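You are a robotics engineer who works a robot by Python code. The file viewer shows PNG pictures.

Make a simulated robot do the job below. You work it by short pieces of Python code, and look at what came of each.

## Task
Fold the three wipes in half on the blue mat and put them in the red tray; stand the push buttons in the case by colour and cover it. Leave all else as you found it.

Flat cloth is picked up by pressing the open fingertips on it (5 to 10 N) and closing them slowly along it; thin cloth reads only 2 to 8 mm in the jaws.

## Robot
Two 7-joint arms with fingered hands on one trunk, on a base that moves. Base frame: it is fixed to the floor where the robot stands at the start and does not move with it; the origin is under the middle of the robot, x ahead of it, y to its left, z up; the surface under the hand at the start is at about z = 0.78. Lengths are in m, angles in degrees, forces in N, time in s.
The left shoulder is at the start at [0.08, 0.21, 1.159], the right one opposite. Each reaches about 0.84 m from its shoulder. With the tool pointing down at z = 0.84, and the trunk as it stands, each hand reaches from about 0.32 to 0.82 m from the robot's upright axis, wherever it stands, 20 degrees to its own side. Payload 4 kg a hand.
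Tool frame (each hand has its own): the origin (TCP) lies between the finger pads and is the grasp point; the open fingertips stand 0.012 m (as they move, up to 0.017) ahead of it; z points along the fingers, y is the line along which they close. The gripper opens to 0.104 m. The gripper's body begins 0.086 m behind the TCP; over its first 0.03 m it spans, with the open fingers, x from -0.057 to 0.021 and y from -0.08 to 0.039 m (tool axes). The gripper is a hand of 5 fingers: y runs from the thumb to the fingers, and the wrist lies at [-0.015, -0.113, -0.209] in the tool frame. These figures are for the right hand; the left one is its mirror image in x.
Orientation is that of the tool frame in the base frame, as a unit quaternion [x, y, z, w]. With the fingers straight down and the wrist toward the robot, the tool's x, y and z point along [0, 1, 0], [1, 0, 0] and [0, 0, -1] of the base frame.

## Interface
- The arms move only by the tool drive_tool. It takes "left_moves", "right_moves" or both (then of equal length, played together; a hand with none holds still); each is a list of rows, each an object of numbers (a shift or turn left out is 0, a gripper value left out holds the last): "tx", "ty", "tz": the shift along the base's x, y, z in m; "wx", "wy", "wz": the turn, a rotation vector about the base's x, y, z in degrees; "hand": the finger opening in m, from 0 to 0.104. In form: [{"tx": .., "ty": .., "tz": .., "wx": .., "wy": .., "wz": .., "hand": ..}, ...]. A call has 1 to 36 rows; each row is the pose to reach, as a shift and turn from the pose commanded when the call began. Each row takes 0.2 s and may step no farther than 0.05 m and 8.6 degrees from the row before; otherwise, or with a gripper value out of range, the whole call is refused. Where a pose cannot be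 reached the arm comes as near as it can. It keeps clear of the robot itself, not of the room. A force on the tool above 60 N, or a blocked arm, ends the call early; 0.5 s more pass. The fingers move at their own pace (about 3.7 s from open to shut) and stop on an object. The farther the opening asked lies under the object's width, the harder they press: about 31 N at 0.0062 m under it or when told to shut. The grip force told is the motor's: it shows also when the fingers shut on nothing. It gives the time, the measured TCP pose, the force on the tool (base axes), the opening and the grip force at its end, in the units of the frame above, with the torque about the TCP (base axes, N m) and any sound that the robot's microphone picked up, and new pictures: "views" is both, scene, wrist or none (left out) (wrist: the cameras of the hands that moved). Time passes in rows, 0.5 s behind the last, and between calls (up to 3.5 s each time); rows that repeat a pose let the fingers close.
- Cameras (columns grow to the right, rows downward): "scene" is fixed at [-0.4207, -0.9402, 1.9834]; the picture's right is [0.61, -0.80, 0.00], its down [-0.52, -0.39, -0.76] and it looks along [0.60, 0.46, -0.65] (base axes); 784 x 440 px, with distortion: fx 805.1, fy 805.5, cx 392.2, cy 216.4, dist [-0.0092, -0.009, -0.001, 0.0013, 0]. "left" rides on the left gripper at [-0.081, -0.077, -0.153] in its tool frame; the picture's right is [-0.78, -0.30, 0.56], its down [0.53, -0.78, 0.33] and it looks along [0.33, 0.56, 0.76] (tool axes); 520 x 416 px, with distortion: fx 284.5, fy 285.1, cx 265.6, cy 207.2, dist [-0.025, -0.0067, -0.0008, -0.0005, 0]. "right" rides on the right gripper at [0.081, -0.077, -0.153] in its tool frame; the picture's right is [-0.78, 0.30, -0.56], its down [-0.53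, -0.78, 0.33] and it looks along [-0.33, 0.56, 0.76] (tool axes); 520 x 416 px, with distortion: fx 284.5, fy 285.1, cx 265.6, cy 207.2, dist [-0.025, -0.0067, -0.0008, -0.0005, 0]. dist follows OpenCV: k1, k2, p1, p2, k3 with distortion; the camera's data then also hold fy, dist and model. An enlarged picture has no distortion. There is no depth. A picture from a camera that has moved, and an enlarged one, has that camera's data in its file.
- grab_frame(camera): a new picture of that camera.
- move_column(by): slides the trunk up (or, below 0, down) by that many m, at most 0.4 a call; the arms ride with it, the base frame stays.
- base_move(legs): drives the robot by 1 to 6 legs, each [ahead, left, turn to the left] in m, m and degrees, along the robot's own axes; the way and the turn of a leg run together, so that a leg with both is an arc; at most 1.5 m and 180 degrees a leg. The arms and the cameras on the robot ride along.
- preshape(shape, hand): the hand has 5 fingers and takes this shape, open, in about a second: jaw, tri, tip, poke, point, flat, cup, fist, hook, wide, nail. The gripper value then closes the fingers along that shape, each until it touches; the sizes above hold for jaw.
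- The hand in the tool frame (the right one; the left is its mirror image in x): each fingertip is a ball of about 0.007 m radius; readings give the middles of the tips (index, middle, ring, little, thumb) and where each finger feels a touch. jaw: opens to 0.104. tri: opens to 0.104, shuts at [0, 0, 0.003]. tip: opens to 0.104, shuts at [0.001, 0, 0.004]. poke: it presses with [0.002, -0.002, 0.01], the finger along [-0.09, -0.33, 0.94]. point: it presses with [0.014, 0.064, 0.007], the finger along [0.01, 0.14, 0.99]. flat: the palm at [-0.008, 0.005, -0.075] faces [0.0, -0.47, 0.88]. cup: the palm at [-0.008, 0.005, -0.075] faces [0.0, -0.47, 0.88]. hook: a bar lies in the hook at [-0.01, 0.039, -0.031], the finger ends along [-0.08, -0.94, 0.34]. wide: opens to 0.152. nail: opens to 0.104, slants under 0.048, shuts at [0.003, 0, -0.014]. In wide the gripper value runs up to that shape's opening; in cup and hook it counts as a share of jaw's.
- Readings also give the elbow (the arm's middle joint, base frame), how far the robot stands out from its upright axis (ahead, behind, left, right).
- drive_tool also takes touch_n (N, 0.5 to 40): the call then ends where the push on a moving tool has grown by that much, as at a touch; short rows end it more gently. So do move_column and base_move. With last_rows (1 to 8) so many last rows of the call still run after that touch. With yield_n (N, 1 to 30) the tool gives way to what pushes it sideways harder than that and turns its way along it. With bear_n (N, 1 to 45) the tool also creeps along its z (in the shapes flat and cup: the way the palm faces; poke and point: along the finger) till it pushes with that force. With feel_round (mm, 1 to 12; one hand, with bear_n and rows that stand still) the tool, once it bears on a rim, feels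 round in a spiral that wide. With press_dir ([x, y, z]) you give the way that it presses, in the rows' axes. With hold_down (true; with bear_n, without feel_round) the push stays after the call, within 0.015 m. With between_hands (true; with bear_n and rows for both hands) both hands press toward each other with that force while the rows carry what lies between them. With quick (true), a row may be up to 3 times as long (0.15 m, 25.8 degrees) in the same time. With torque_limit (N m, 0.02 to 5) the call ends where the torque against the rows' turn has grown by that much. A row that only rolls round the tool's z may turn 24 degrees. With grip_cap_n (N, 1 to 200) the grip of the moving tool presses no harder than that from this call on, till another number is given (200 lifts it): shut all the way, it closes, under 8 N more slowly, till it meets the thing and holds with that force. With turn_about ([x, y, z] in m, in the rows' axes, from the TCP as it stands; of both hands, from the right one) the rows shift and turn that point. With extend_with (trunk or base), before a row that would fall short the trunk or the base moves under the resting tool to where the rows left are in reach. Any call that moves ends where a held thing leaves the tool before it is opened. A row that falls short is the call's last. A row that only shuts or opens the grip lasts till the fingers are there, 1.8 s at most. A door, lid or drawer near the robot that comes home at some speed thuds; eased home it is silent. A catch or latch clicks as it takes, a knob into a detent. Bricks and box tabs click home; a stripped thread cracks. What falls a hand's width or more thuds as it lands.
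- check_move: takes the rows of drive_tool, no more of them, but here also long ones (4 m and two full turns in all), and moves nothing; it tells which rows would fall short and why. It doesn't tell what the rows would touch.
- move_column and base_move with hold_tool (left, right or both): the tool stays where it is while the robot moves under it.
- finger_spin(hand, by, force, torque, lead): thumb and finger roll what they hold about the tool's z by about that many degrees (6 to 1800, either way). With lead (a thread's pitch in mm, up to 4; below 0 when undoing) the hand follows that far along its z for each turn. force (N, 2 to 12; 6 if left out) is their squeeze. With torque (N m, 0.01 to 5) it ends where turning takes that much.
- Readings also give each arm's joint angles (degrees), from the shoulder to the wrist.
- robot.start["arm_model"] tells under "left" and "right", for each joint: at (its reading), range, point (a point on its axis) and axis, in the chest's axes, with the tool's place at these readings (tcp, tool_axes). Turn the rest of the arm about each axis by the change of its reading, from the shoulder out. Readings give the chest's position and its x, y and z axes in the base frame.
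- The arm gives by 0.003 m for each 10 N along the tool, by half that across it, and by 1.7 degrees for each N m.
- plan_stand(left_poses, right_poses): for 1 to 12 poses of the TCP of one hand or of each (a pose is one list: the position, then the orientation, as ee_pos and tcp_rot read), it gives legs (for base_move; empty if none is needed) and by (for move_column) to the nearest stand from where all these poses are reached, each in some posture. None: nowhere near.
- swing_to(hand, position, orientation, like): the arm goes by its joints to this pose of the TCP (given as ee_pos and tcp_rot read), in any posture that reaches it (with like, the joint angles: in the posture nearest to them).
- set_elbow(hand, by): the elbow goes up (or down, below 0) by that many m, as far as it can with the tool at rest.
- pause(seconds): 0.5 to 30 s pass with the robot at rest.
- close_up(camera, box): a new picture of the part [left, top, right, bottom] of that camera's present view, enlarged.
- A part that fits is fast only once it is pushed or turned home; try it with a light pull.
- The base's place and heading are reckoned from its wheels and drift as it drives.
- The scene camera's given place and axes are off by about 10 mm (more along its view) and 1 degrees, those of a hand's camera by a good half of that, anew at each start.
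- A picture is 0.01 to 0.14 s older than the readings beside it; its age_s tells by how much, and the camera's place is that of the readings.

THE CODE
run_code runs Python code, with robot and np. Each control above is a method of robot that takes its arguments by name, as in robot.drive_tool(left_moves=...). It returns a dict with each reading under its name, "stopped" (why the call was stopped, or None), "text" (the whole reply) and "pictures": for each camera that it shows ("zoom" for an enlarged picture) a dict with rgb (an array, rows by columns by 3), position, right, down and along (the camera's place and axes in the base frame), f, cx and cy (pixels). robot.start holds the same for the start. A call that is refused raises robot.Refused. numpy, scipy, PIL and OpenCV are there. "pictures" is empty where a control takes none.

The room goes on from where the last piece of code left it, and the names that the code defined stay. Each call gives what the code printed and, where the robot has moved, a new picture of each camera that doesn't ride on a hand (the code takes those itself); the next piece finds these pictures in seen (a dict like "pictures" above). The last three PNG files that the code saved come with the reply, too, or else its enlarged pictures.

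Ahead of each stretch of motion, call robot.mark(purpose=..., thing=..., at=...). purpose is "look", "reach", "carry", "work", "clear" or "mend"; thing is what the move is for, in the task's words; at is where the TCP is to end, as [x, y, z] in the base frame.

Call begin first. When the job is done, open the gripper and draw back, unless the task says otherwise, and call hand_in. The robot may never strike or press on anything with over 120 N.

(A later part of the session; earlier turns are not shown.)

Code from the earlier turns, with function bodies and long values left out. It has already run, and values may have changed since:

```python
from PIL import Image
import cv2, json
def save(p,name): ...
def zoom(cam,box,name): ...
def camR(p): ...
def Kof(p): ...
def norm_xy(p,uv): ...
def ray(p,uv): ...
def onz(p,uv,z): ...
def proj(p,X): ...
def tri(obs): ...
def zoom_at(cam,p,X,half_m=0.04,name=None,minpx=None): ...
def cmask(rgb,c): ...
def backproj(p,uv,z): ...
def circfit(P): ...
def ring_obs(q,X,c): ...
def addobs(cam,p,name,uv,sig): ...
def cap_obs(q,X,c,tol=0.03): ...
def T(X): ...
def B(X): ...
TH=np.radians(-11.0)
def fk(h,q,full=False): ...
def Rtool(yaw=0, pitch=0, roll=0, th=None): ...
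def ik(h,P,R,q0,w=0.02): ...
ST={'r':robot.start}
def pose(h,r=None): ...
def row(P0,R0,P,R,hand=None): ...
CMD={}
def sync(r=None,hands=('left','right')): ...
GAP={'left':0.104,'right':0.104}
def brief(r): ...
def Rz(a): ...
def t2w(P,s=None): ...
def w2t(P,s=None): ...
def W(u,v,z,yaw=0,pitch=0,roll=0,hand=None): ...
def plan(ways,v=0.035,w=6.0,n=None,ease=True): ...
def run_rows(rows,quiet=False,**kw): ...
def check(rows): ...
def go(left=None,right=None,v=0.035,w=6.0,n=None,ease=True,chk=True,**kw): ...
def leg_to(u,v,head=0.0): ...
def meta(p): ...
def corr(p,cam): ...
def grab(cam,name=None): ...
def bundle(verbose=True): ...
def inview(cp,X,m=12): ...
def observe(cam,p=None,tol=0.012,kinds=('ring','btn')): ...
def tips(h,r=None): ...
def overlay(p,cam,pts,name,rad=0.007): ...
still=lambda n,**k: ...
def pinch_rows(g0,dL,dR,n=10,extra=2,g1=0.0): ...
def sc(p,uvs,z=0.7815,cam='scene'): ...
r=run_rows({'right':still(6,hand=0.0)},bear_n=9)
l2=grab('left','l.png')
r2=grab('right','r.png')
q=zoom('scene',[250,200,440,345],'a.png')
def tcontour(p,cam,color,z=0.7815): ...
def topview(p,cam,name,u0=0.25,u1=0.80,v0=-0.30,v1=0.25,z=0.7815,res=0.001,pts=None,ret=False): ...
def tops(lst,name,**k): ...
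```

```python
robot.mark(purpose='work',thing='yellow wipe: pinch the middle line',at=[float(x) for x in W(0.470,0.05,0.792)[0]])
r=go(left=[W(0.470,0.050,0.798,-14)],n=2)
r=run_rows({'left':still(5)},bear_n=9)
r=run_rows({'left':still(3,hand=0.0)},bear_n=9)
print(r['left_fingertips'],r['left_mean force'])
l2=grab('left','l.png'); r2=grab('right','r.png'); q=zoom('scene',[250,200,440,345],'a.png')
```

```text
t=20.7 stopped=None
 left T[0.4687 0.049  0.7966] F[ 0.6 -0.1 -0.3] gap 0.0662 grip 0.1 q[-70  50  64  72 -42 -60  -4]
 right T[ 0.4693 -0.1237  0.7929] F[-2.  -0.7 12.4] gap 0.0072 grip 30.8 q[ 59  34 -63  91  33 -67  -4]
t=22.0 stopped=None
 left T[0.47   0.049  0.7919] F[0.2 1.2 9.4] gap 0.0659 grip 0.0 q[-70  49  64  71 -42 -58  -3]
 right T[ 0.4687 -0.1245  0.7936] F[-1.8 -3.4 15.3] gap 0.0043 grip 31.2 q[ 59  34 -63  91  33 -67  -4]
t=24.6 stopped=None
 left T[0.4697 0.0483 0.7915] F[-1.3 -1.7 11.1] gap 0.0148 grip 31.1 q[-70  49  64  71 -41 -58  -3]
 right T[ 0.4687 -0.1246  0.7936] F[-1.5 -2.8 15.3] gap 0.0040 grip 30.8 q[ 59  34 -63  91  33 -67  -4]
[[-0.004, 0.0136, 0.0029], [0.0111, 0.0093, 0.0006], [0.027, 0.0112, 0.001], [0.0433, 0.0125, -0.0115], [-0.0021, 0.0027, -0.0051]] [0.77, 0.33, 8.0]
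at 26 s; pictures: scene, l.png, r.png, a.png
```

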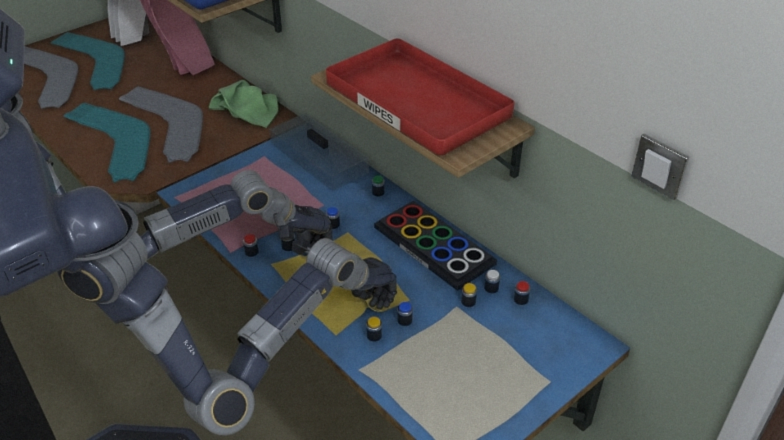

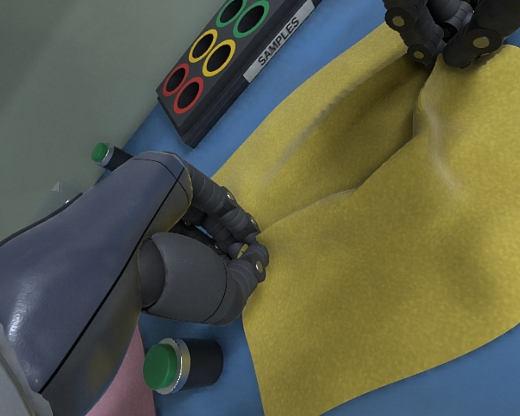

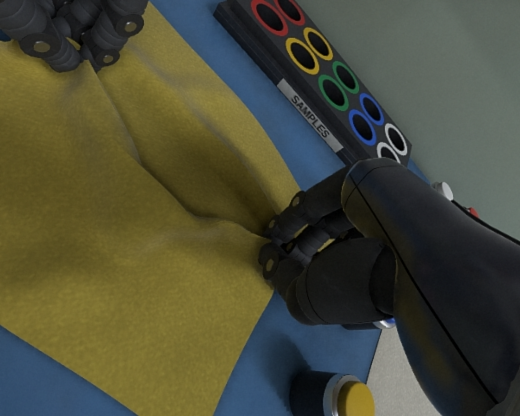

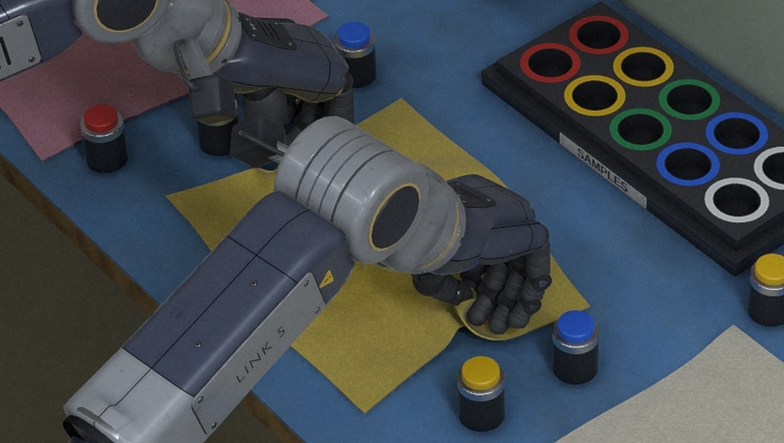

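```python
robot.mark(purpose='work',thing='yellow wipe: fold in half',at=[float(x) for x in W(0.485,0.054,0.895)[0]])
r=go(left=[W(0.470,0.050,0.815,-14),W(0.485,0.054,0.895,-13)],right=[W(0.4687,-0.1246,0.815,13),W(0.484,-0.128,0.895,13)],v=0.018)
print(r['left_fingertips'],r['right_fingertips'])
l2=grab('left','l.png'); r2=grab('right','r.png'); q=zoom('scene',[250,170,440,345],'a.png')
```

```text
t=28.3 stopped=None
 left T[0.485  0.0553 0.8885] F[ 2.  -0.4 -0.1] gap 0.0000 grip 31.3 q[-66  60  59  75 -46 -72  -8]
 right T[ 0.482  -0.1307  0.8869] F[-1.4 -0.5 -4.4] gap 0.0000 grip 30.9 q[ 52  48 -55  93  42 -82   2]
[[-0.0061, 0.0136, 0.0055], [0.0115, 0.0003, 0.0013], [0.0265, 0.0007, -0.0001], [0.0419, 0.002, -0.0124], [-0.0034, 0.0031, -0.002]] [[0.0054, 0.0167, 0.0062], [-0.0095, -0.0017, 0.0], [-0.0269, 0.0006, 0.0005], [-0.0418, 0.0022, -0.0117], [0.0063, 0.0066, -0.0026]]
at 29 s; pictures: scene, l.png, r.png, a.png
```

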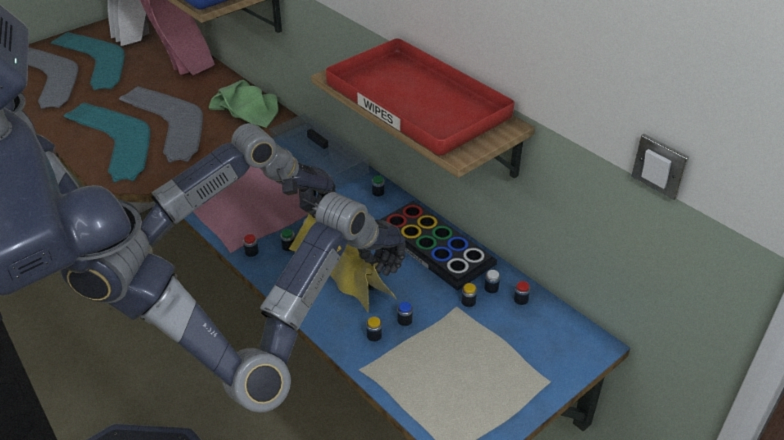

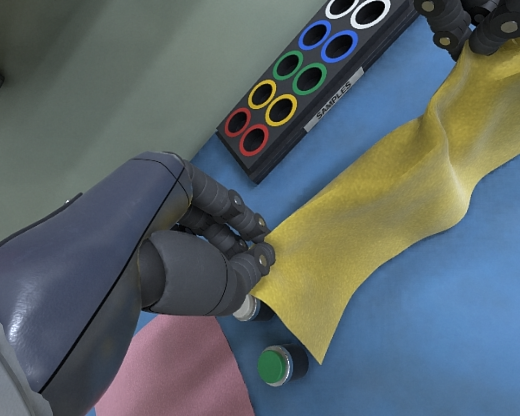

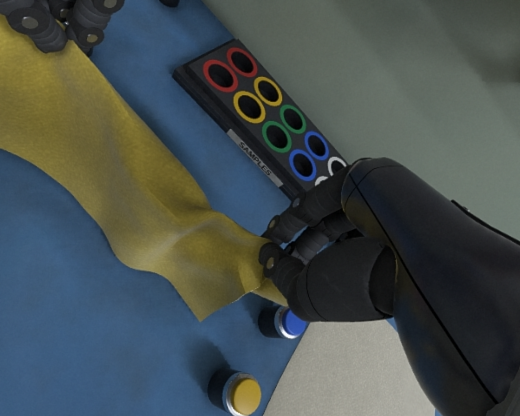

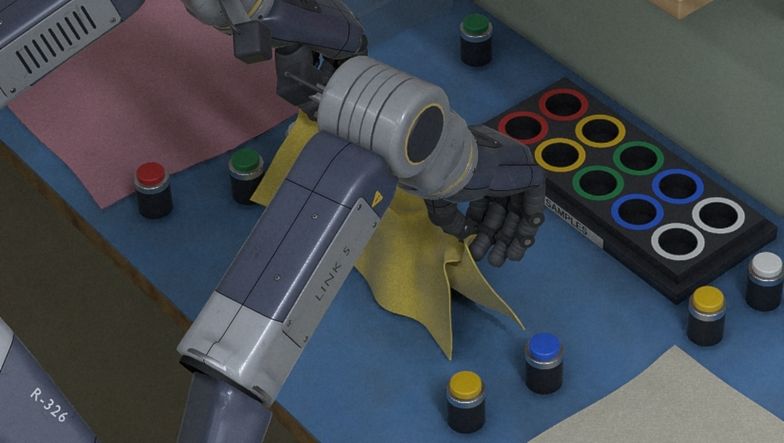

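```python
sync()
def tr(*obs):
    X,e=tri([(corr(p,c),uv) for p,c,uv in obs]); return T(X),e
print('nl',tr((l2,'left',(322,365)),(q,'scene',(250,200))))
print('nr',tr((r2,'right',(200,321)),(q,'scene',(450,360))))
print('fr',[sc(q,[(525,331)],z) for z in(0.7815,0.79,0.8)])
print('wave',tr((l2,'left',(466,212)),(r2,'right',(122,262))))
a=zoom('left',[200,170,400,380],'a.png'); b=zoom('right',[150,170,350,350],'b.png'); c=zoom('scene',[320,230,420,325],'c.png')
```

```text
nl (array([0.4275, 0.0901, 0.8105]), [0.0, 0.0])
nr (array([ 0.4514, -0.1426,  0.786 ]), [0.0002, 0.0002])
fr [array([[ 0.5194, -0.1551,  0.7815]]), array([[ 0.514, -0.161,  0.79 ]]), array([[ 0.5077, -0.1681,  0.8   ]])]
wave (array([ 0.4412, -0.061 ,  0.82  ]), [0.0009, 0.0009])
at 29 s; pictures: a.png, b.png, c.png
```

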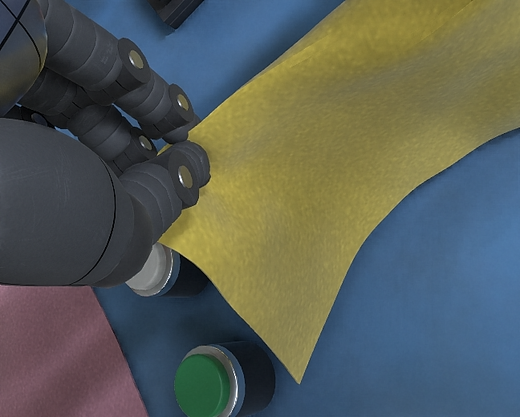

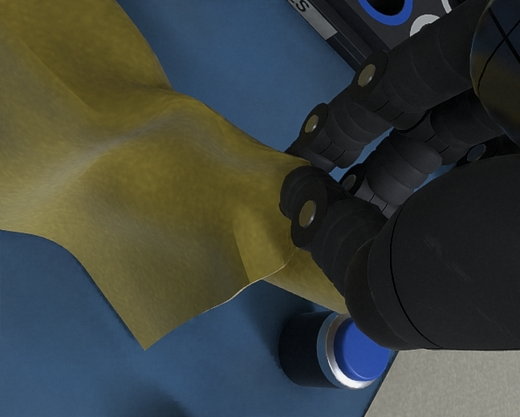

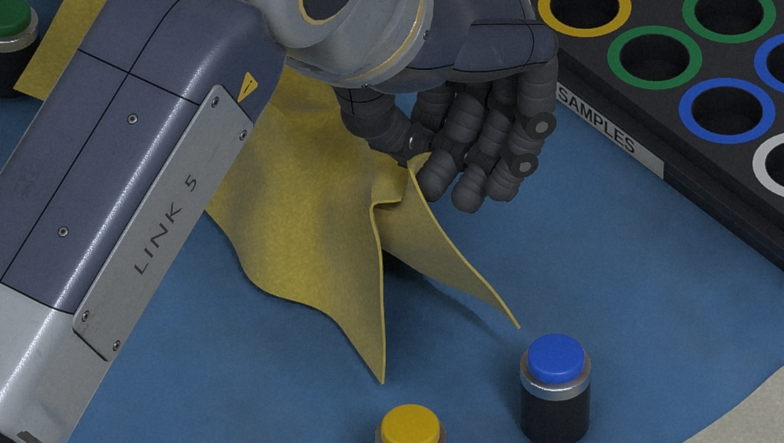

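```python
robot.mark(purpose='work',thing='yellow wipe: lay it down folded',at=[float(x) for x in W(0.38,0.058,0.812)[0]])
r=go(left=[W(0.505,0.055,0.908,-13,25),W(0.505,0.055,0.890,-13,38)],right=[W(0.503,-0.130,0.908,13,25),W(0.503,-0.130,0.890,13,38)],v=0.02,w=6)
print(r['left_fingertips'],r['right_fingertips'],r['left_elbow'],r['right_elbow'])
l2=grab('left','l.png'); r2=grab('right','r.png'); q=zoom('scene',[250,170,440,345],'a.png')
```

```text
t=30.9 stopped=None
 left T[0.5046 0.0548 0.8897] F[ 2.2  0.6 -0.5] gap 0.0000 grip 31.1 q[-83  34  65  88 -35 -27   4]
 right T[ 0.5037 -0.13    0.8893] F[-0.2 -1.3 -0.9] gap 0.0000 grip 30.6 q[ 73  18 -60 101  50 -40 -33]
[[-0.0061, 0.0136, 0.0055], [0.0115, -0.001, 0.0013], [0.0265, 0.0007, -0.0001], [0.0419, 0.002, -0.0124], [-0.0056, 0.0036, -0.0011]] [[0.0054, 0.0167, 0.0062], [-0.0113, -0.003, -0.0009], [-0.0269, 0.0006, 0.0005], [-0.0418, 0.0022, -0.0117], [0.0063, 0.0066, -0.0026]] [0.047, 0.177, 0.904] [-0.013, -0.158, 0.869]
at 33 s; pictures: scene, l.png, r.png, a.png
```

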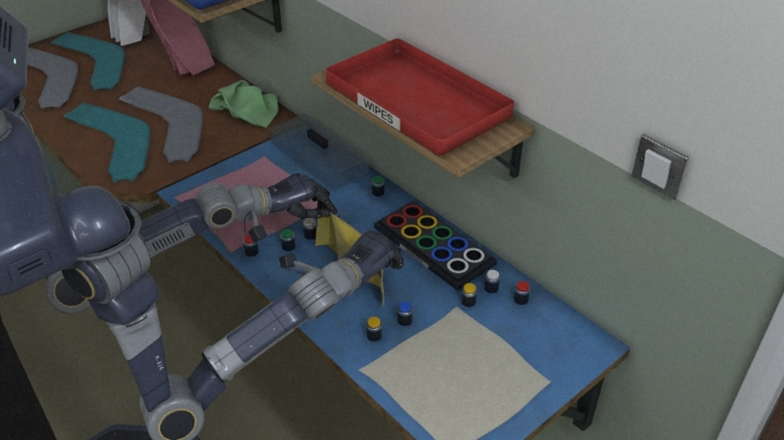

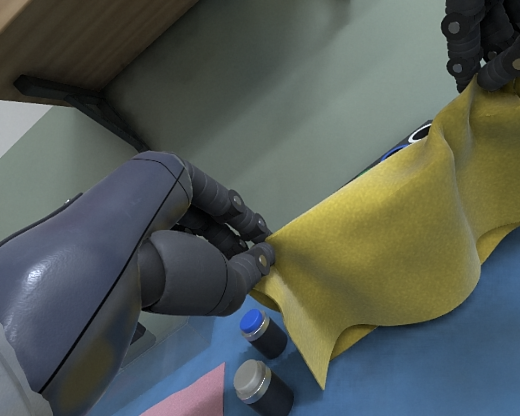

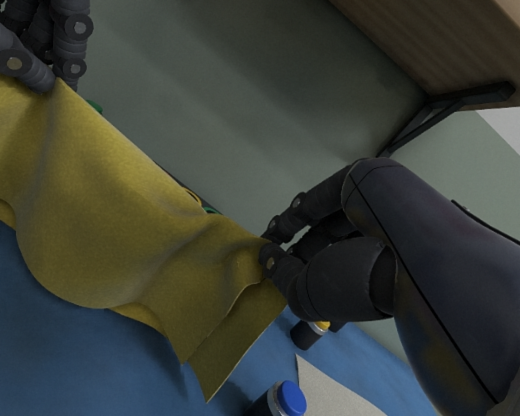

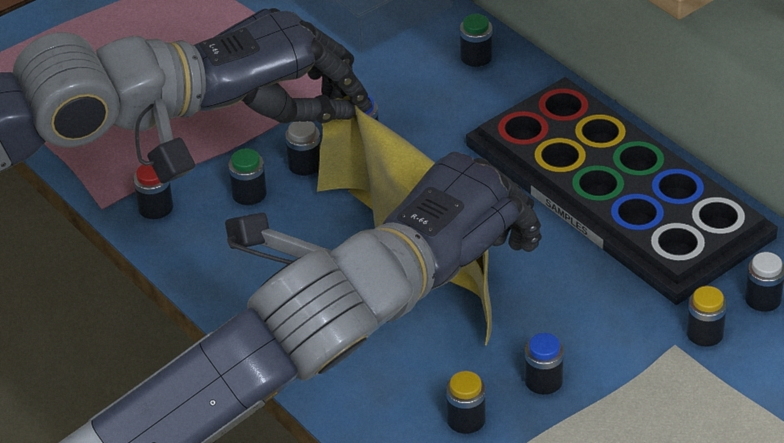

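```python
print('nl',tr((l2,'left',(325,390)),(q,'scene',(318,191))))
print('fr',tr((r2,'right',(208,401)),(q,'scene',(487,346))))
print('wave',tr((l2,'left',(440,318)),(r2,'right',(62,298))))
a=zoom('left',[230,200,520,416],'a.png'); b=zoom('right',[80,180,340,416],'b.png'); c=zoom('scene',[300,200,430,315],'c.png')
```

```text
nl (array([0.4886, 0.0787, 0.7901]), [0.001, 0.001])
fr (array([ 0.4799, -0.1544,  0.7919]), [0.0005, 0.0005])
wave (array([ 0.5316, -0.0223,  0.735 ]), [0.0007, 0.0007])
at 36 s; pictures: a.png, b.png, c.png
```

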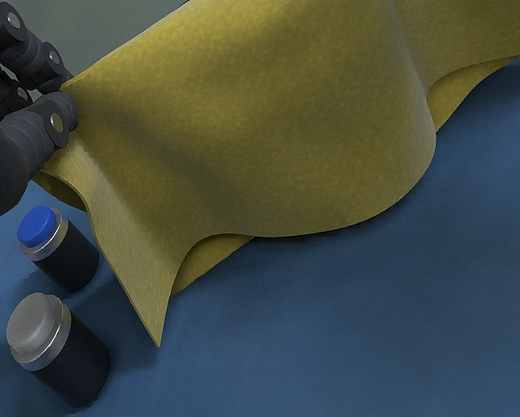

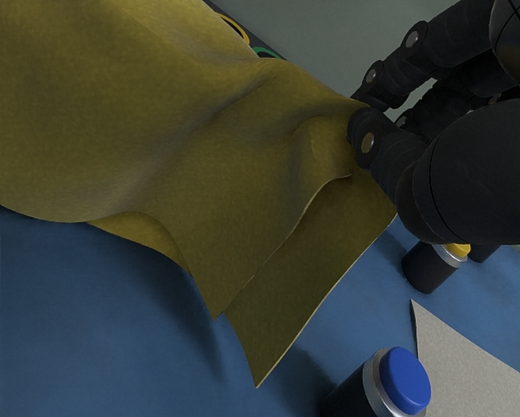

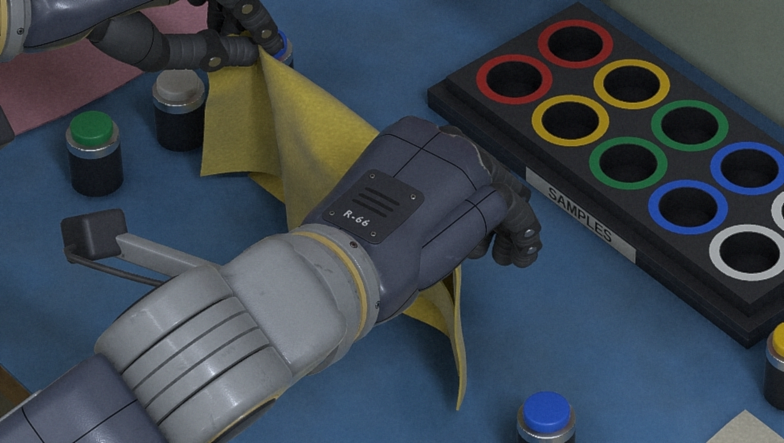

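```python
r=go(left=[W(0.497,0.056,0.884,-12,40),W(0.46,0.058,0.868,-11,44),W(0.425,0.059,0.845,-10,45)],
     right=[W(0.495,-0.130,0.884,12,40),W(0.458,-0.129,0.868,11,44),W(0.423,-0.128,0.845,10,45)],v=0.013)
print(r['left_elbow'],r['right_elbow'])
l2=grab('left','l.png'); r2=grab('right','r.png'); q=zoom('scene',[250,190,440,345],'a.png')
```

```text
t=38.8 stopped=None
 left T[0.4248 0.0596 0.8446] F[ 0.2  0.2 -0.7] gap 0.0000 grip 31.0 q[-82   6  34  92 -72 -40  69]
 right T[ 0.4234 -0.1275  0.8445] F[ 0.5 -0.8 -0.3] gap 0.0000 grip 30.4 q[ 87 -18 -44 106  65 -55 -80]
[0.064, 0.323, 0.858] [-0.005, 0.029, 0.876]
at 39 s; pictures: scene, l.png, r.png, a.png
```

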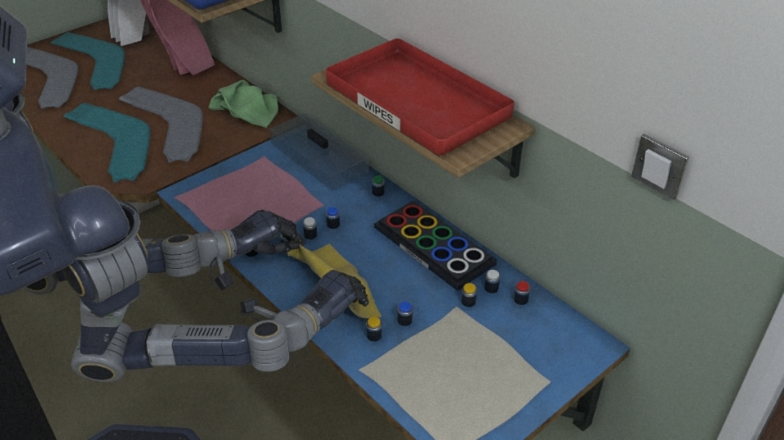

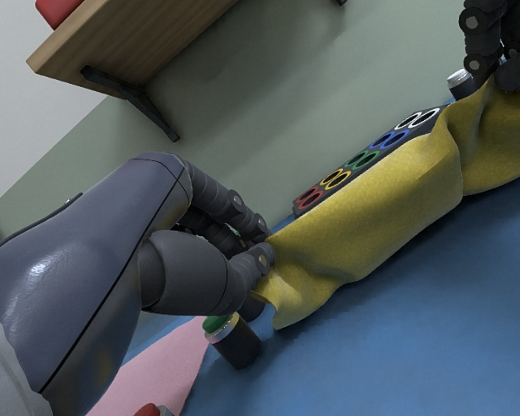

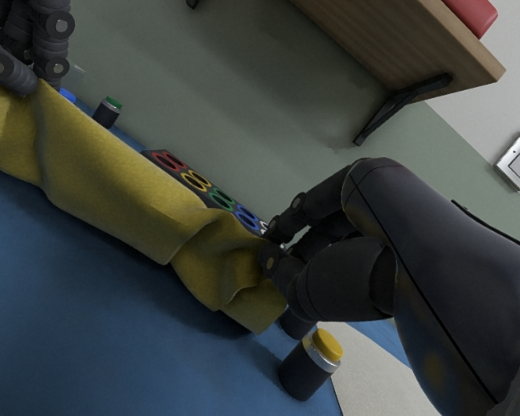

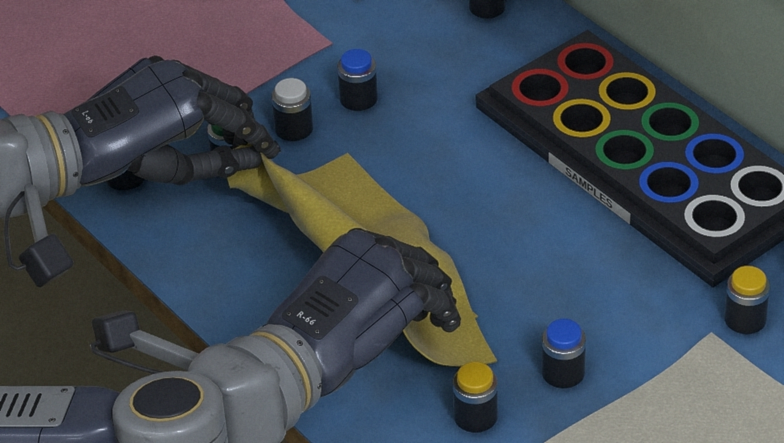

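```python
print(sc(q,[(348,153),(497,362)],0.784))
r=go(left=[W(0.398,0.060,0.822,-9,42),W(0.378,0.060,0.803,-8,38)],
     right=[W(0.396,-0.127,0.822,9,42),W(0.376,-0.127,0.803,8,38)],v=0.012)
print(r['left_elbow'],r['right_elbow'])
l2=grab('left','l.png'); r2=grab('right','r.png'); q=zoom('scene',[240,210,420,350],'a.png')
```

```text
[[ 0.5202  0.0703  0.784 ]
 [ 0.4653 -0.1685  0.784 ]]
t=40.8 stopped=None
 left T[0.3781 0.0608 0.8025] F[ 0.6  1.7 -1.9] gap 0.0000 grip 31.1 q[-86   2  30  92 -68 -51  72]
 right T[ 0.3765 -0.1262  0.8028] F[-0.1 -2.2 -1.3] gap 0.0000 grip 31.1 q[ 85 -26 -34 109  61 -61 -86]
[0.067, 0.347, 0.858] [0.001, 0.074, 0.897]
at 41 s; pictures: scene, l.png, r.png, a.png
```

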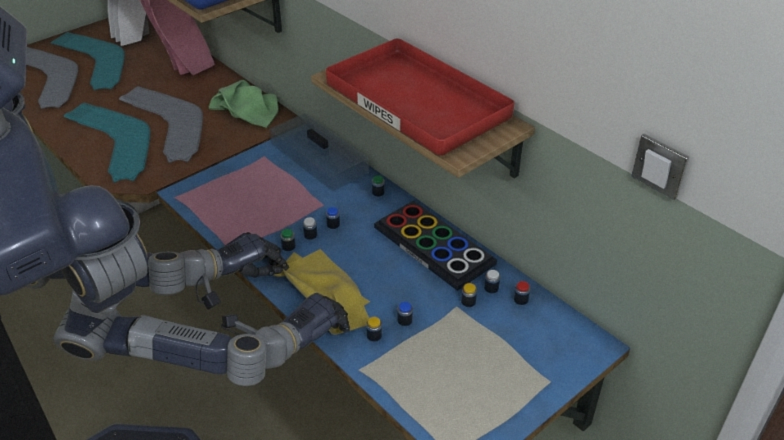

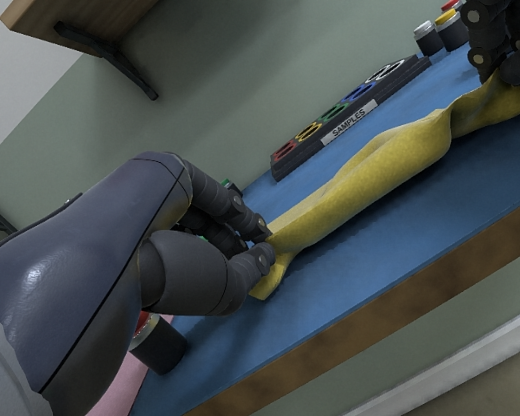

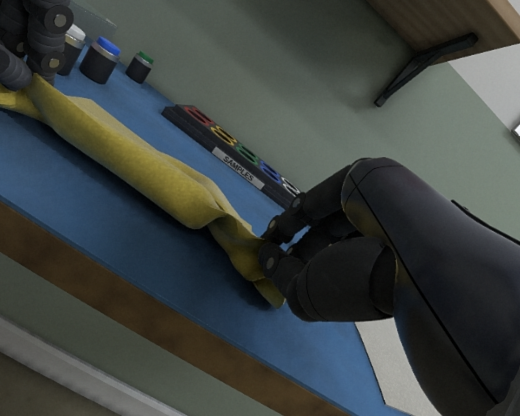

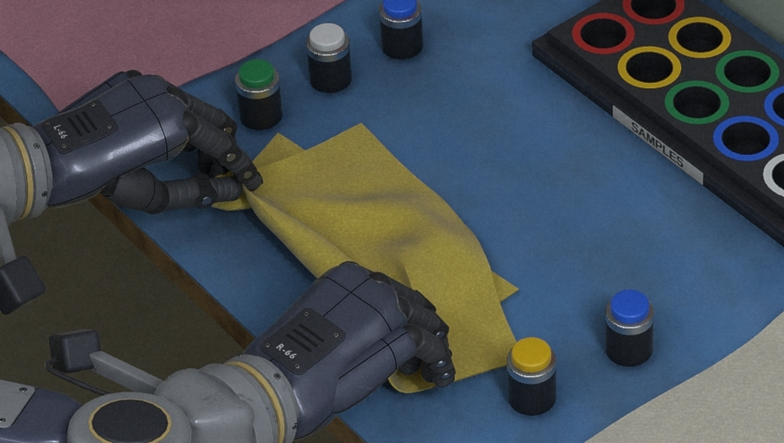

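```python
print(sc(q,[(361,123),(277,133),(519,291),(520,357)],0.784))
q=zoom('scene',[265,230,400,345],'a.png')
tops([(q,'scene')],'t.png',u0=0.3,u1=0.58,v0=-0.23,v1=0.17,z=0.786,res=0.0005,pts=[T(x) for x in np.vstack([tips('left'),tips('right')])])
b=zoom('right',[130,150,330,330],'b.png')
```

```text
[[ 0.4941  0.0701  0.784 ]
 [ 0.4447  0.1001  0.784 ]
 [ 0.4738 -0.1227  0.784 ]
 [ 0.4378 -0.1662  0.784 ]]
at 41 s; pictures: a.png, t.png, b.png
```

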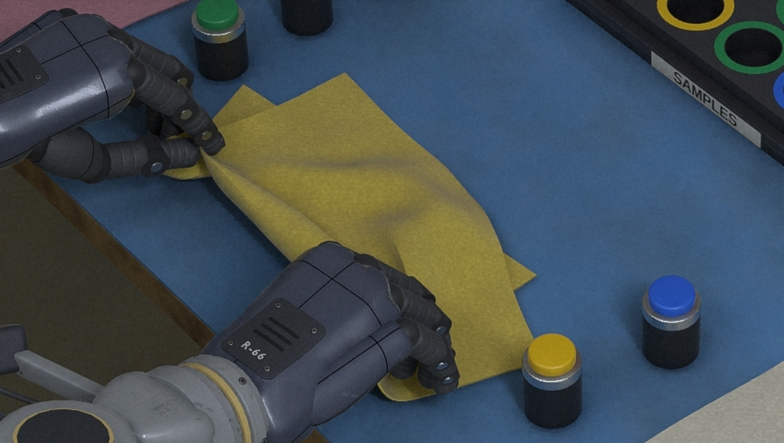

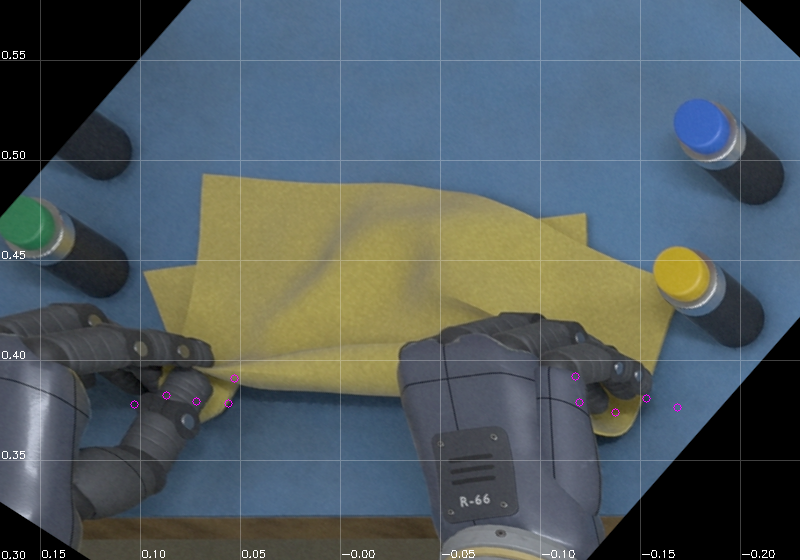

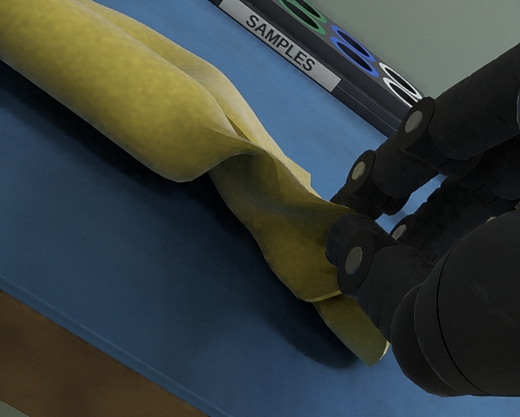

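```python
robot.mark(purpose='clear',thing='yellow wipe',at=[float(x) for x in W(0.36,0.07,0.88)[0]])
r=go(left=[W(0.377,0.060,0.806,-8,36,hand=0.015),W(0.374,0.060,0.810,-8,33,hand=0.035)],
     right=[W(0.375,-0.127,0.806,8,36,hand=0.015),W(0.372,-0.127,0.810,8,33,hand=0.035)],n=7,ease=False)
r=go(left=[W(0.362,0.064,0.835,-10,27,hand=0.05),W(0.385,0.075,0.885,-13,8,hand=0.06)],
     right=[W(0.360,-0.130,0.835,10,27,hand=0.05),W(0.385,-0.140,0.885,13,8,hand=0.06)],v=0.025)
l2=grab('left','l.png'); r2=grab('right','r.png'); q=zoom('scene',[255,215,410,350],'a.png')
```

```text
t=42.6 stopped=None
 left T[0.3742 0.0603 0.8092] F[ 0.6 -0.5 -0.2] gap 0.0342 grip 0.0 q[-85   4  30  96 -60 -54  63]
 right T[ 0.3726 -0.126   0.8097] F[-0.5 -3.2 -1.7] gap 0.0338 grip 0.0 q[ 85 -26 -36 113  52 -62 -77]
t=44.5 stopped=None
 left T[0.3847 0.075  0.8845] F[2.8 0.7 0.9] gap 0.0605 grip 0.1 q[-73  29  37 104 -30 -81  10]
 right T[ 0.3848 -0.1401  0.8848] F[ 0.   0.  -3.1] gap 0.0583 grip 0.0 q[ 74  23 -57 118  36 -84 -12]
at 44 s; pictures: scene, l.png, r.png, a.png
```

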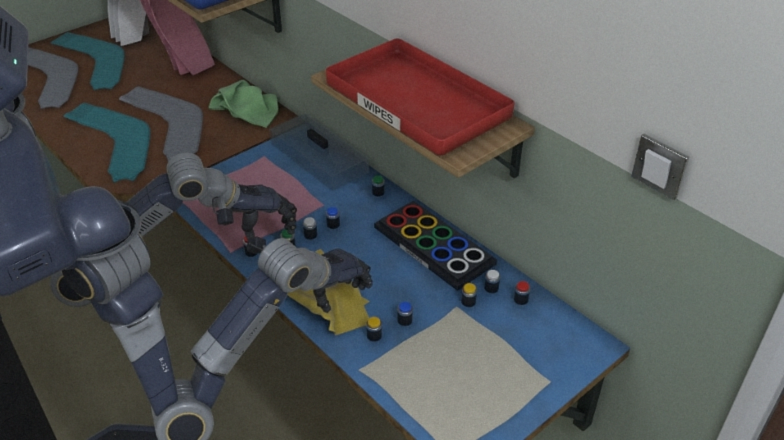

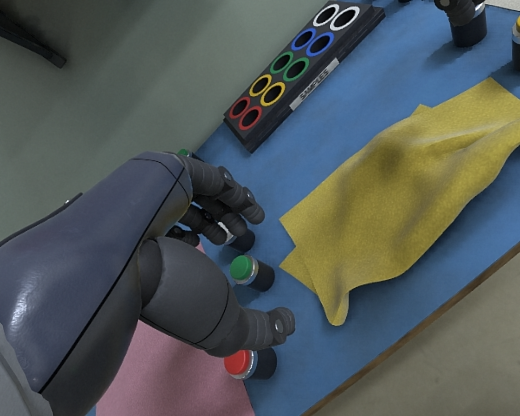

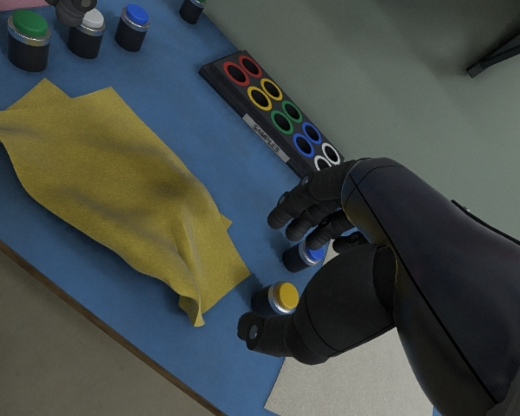

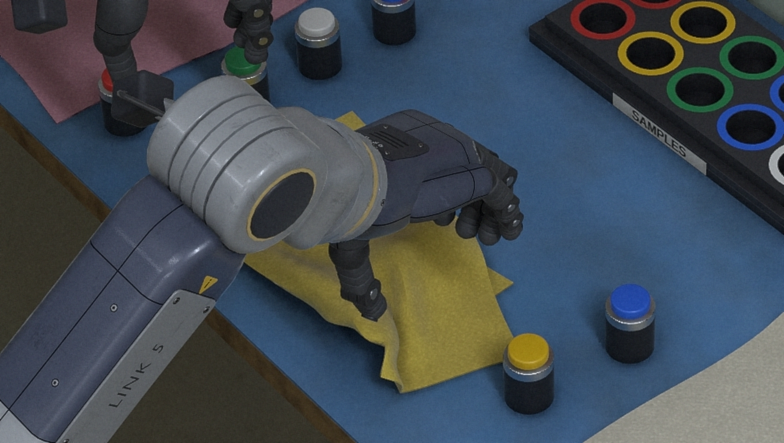

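```python
a=zoom('left',[250,50,520,350],'a.png'); b=zoom('right',[0,60,300,340],'b.png')
tops([(l2,'left'),(r2,'right')],'t.png',u0=0.3,u1=0.56,v0=-0.21,v1=0.14,z=0.786,res=0.0006)
```

```text
at 44 s; pictures: a.png, b.png, t.png
```

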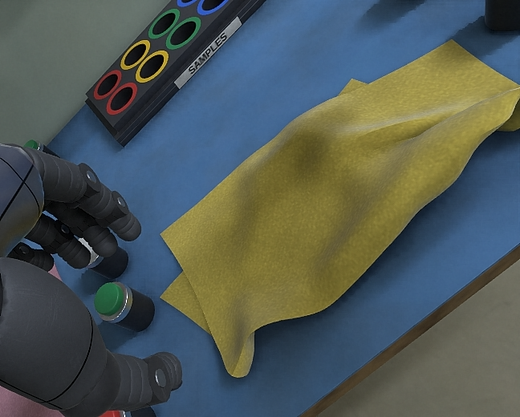

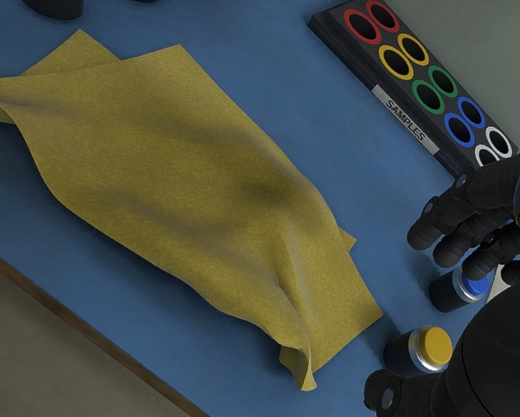

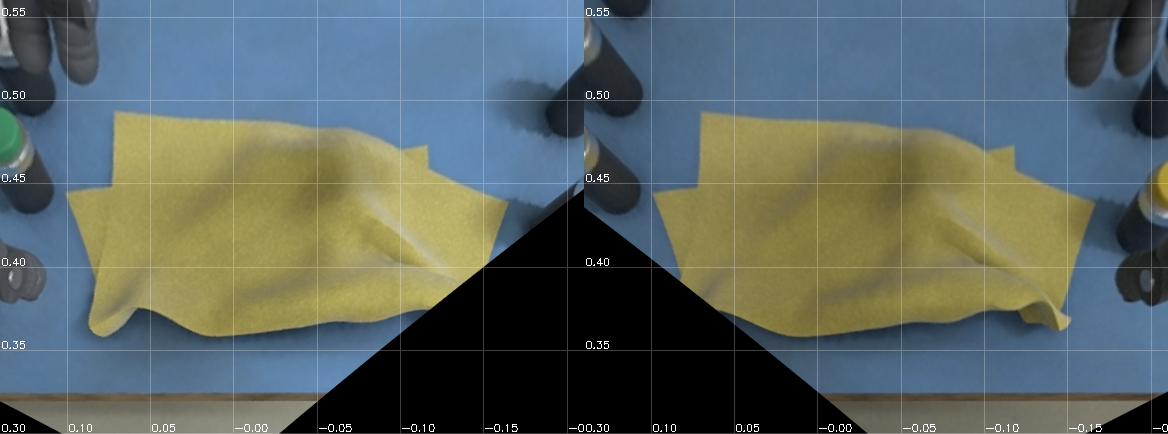

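```python
def press(h,N=9,n=5):
    r=run_rows({h:still(n)},bear_n=N,quiet=True); return r
def shut(h,N=9,cap=None,n=2):
    kw={} if cap is None else {'grip_cap_n':cap}
    r=run_rows({h:still(n,hand=0.0)},bear_n=N,**kw); print(h,'tips',r[h+'_fingertips'])
    P,R=CMD[h]; CMD[h]=(P-np.array([0,0,0.0003*max(0,r[h+'_force'][2])]),R)
    return r
robot.mark(purpose='mend',thing='yellow wipe: take the upper corners to fold it square',at=[float(x) for x in W(0.413,-0.142,0.793)[0]])
r=go(left=[W(0.43,0.058,0.875,-14,3,hand=0.05),W(0.46,0.045,0.86,-14,0,hand=0.045)],right=[W(0.411,-0.142,0.845,38,0,hand=0.05),W(0.413,-0.142,0.801,40,0,hand=0.05)],v=0.025)
r=press('right'); brief(ST['r'])
l2=grab('left','l.png'); r2=grab('right','r.png'); q=zoom('scene',[300,260,420,355],'a.png')
```

```text
t=46.7 stopped=None
 left T[0.4599 0.0451 0.8597] F[-0.8  0.2  0.3] gap 0.0457 grip 0.0 q[-61  44  38  79 -31 -77   5]
 right T[ 0.4134 -0.1426  0.8003] F[-2.2  0.1 -0.7] gap 0.0500 grip 0.1 q[ 67  32 -58  93  53 -80 -41]
t=48.2 stopped=None
 left T[0.4592 0.0452 0.8598] F[-0.4 -0.5  0.7] gap 0.0457 grip 0.1 q[-61  44  38  79 -31 -77   5]
 right T[ 0.4139 -0.1415  0.793 ] F[-2.7 -0.9  9.7] gap 0.0500 grip 0.1 q[ 67  31 -58  92  53 -79 -43]
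at 48 s; pictures: scene, l.png, r.png, a.png
```

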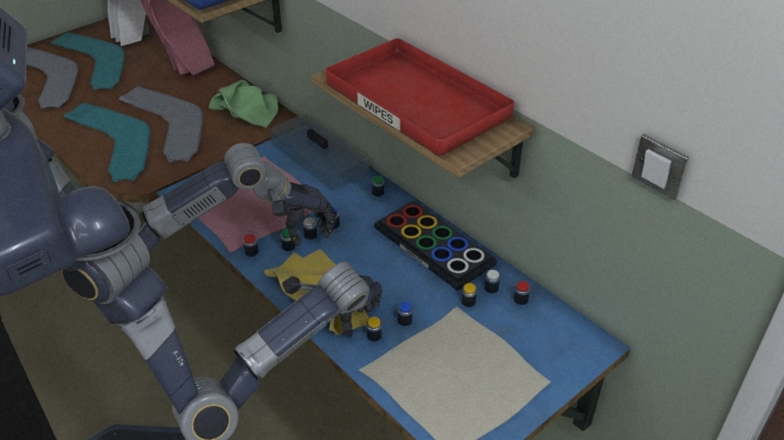

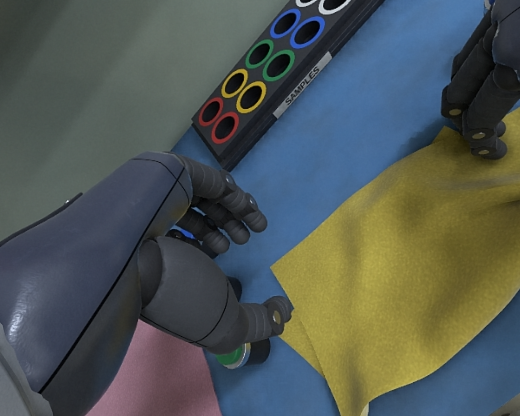

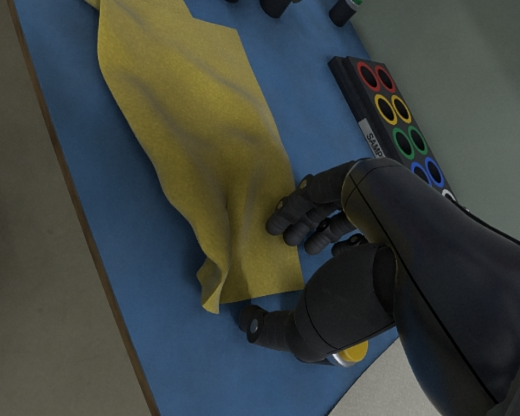

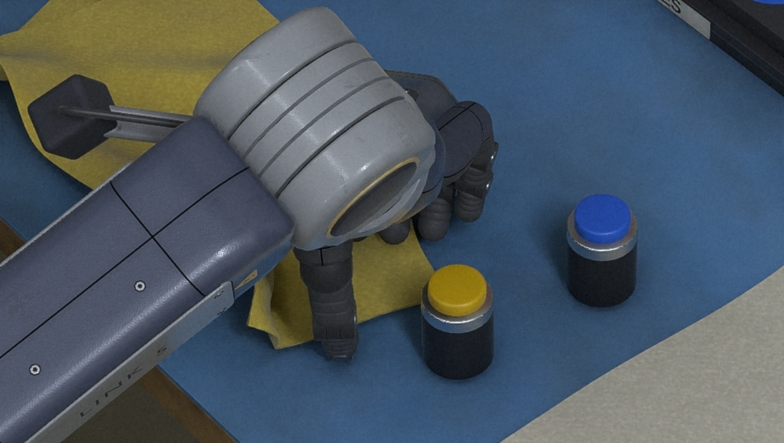

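```python
r=shut('right',9,cap=16)
l2=grab('left','l.png'); r2=grab('right'); a=zoom('right',[160,170,360,350],'r.png'); q=zoom('scene',[300,260,420,355],'a.png')
```

```text
t=51.1 stopped=None
 left T[0.46   0.0453 0.8599] F[-0.3 -0.4  1. ] gap 0.0457 grip 0.1 q[-60  44  38  79 -31 -77   5]
 right T[ 0.4147 -0.1411  0.7924] F[ 0.  -1.   6.2] gap 0.0112 grip 16.4 q[ 67  31 -58  92  53 -79 -43]
right tips [[0.0058, 0.0229, 0.0027], [-0.0116, 0.0131, 0.0027], [-0.0274, 0.0152, 0.0002], [-0.0424, 0.0177, -0.0129], [0.0014, 0.0088, -0.0022]]
at 51 s; pictures: scene, l.png, r.png, a.png
```

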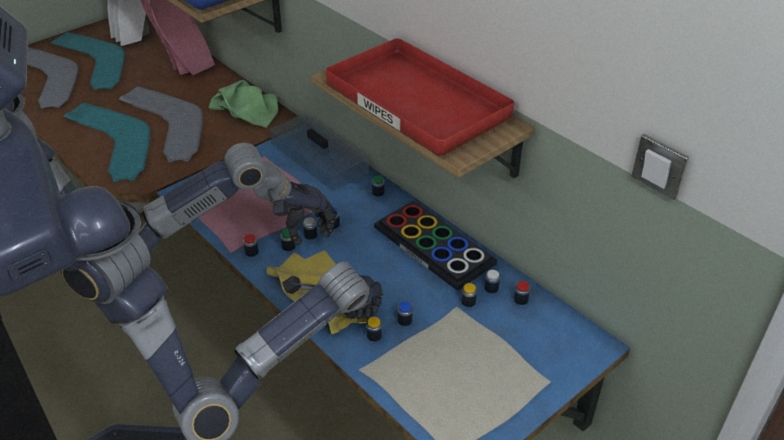

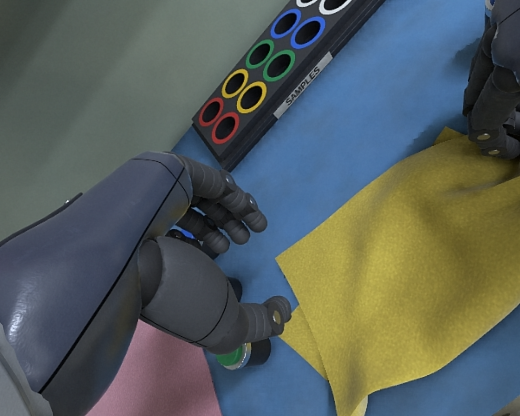

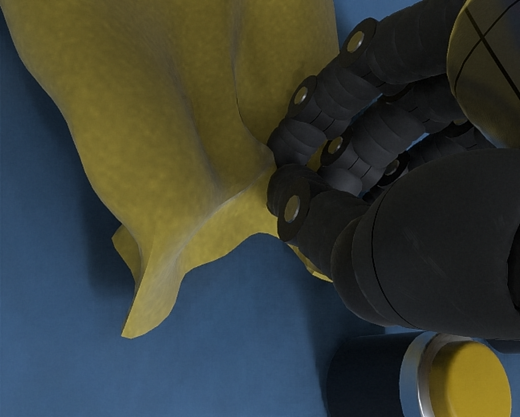

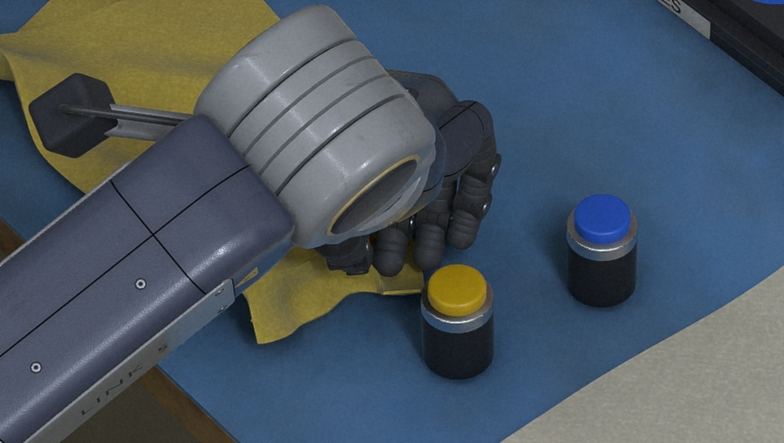

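```python
print(sc(l2,[(276,258),(299,304),(279,337),(370,182),(446,126)],0.783,'left'))
r=go(left=[W(0.467,0.040,0.82,-12,0,hand=0.045),W(0.467,0.040,0.80,-12,0,hand=0.045)],v=0.025)
r=press('left'); brief(ST['r'])
l2=grab('left'); a=zoom('left',[170,170,370,380],'l.png'); r2=grab('right','r.png')
```

```text
[[ 0.4989  0.0618  0.783 ]
 [ 0.451   0.0682  0.783 ]
 [ 0.4416  0.1     0.783 ]
 [ 0.487  -0.047   0.783 ]
 [ 0.4751 -0.1176  0.783 ]]
t=52.6 stopped=None
 left T[0.4671 0.0399 0.7997] F[ 1.2 -0.1  2. ] gap 0.0457 grip 0.0 q[-60  40  38  72 -31 -68  12]
 right T[ 0.4148 -0.1412  0.7924] F[ 0.  -1.   6.6] gap 0.0112 grip 16.3 q[ 67  31 -58  92  53 -79 -43]
t=54.1 stopped=None
 left T[0.4669 0.0394 0.7929] F[0.2 0.6 8.1] gap 0.0454 grip 0.2 q[-60  40  38  71 -31 -66  12]
 right T[ 0.4144 -0.1411  0.7921] F[ 0.2 -1.1  5.6] gap 0.0097 grip 15.8 q[ 67  31 -58  92  53 -79 -43]
at 54 s; pictures: scene, l.png, r.png
```

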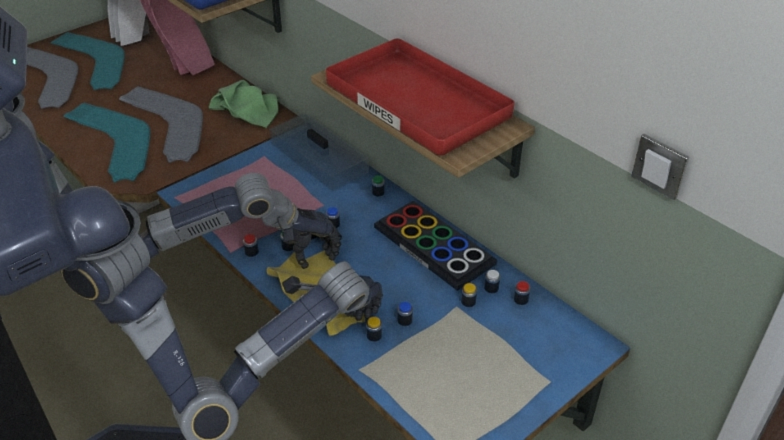

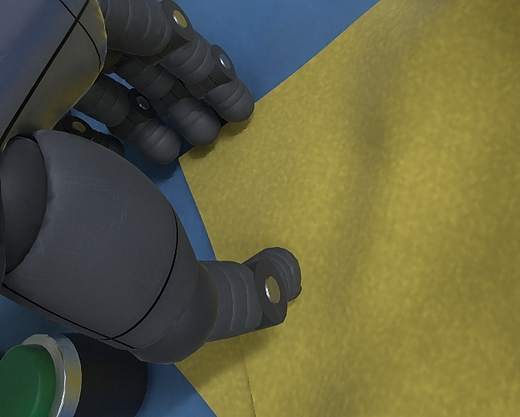

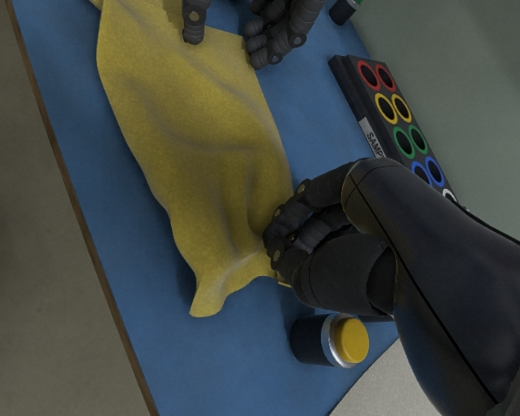

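```python
r=shut('left',9,cap=16)
a=zoom('left',[170,170,370,380],'a.png')
r=go(left=[W(0.467,0.040,0.81,-12),W(0.46,0.046,0.85,-13,5)],right=[W(0.415,-0.141,0.81,40),W(0.43,-0.135,0.85,28,5)],v=0.014)
print(r['left_fingertips'],r['right_fingertips'])
l2=grab('left','l.png'); r2=grab('right','r.png')
```

```text
t=57.0 stopped=None
 left T[0.4682 0.0387 0.7922] F[ 2.  -0.8  6.9] gap 0.0000 grip 15.8 q[-60  40  38  70 -31 -66  12]
 right T[ 0.4144 -0.1411  0.7923] F[ 0.  -0.5  5.9] gap 0.0094 grip 16.3 q[ 67  31 -58  92  53 -79 -43]
left tips [[-0.0028, -0.0056, -0.0007], [0.0112, -0.0016, 0.0027], [0.0279, -0.0004, -0.0001], [0.0432, 0.0011, -0.0114], [0.0015, -0.0146, 0.0018]]
t=58.1 stopped=stopped in row 4 (right hand): the held thing left the tool; the commanded pose is now the measured one
 left T[0.4645 0.0423 0.8189] F[0.7 0.  1.8] gap 0.0000 grip 16.3 q[-60  41  37  74 -31 -71  10]
 right T[ 0.4157 -0.1413  0.819 ] F[-1.  -0.6 -4. ] gap 0.0000 grip 0.0 q[ 65  34 -56  94  54 -83 -38]
[[-0.0026, -0.0058, 0.0011], [0.0122, -0.001, 0.0039], [0.0279, -0.0004, -0.0001], [0.0432, 0.0011, -0.0114], [0.0023, -0.0131, 0.0019]] [[0.006, 0.0197, 0.0036], [-0.0117, 0.0062, 0.004], [-0.0284, 0.009, 0.0012], [-0.0433, 0.0109, -0.0122], [0.0017, 0.001, 0.0014]]
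at 58 s; pictures: scene, a.png, l.png, r.png
```

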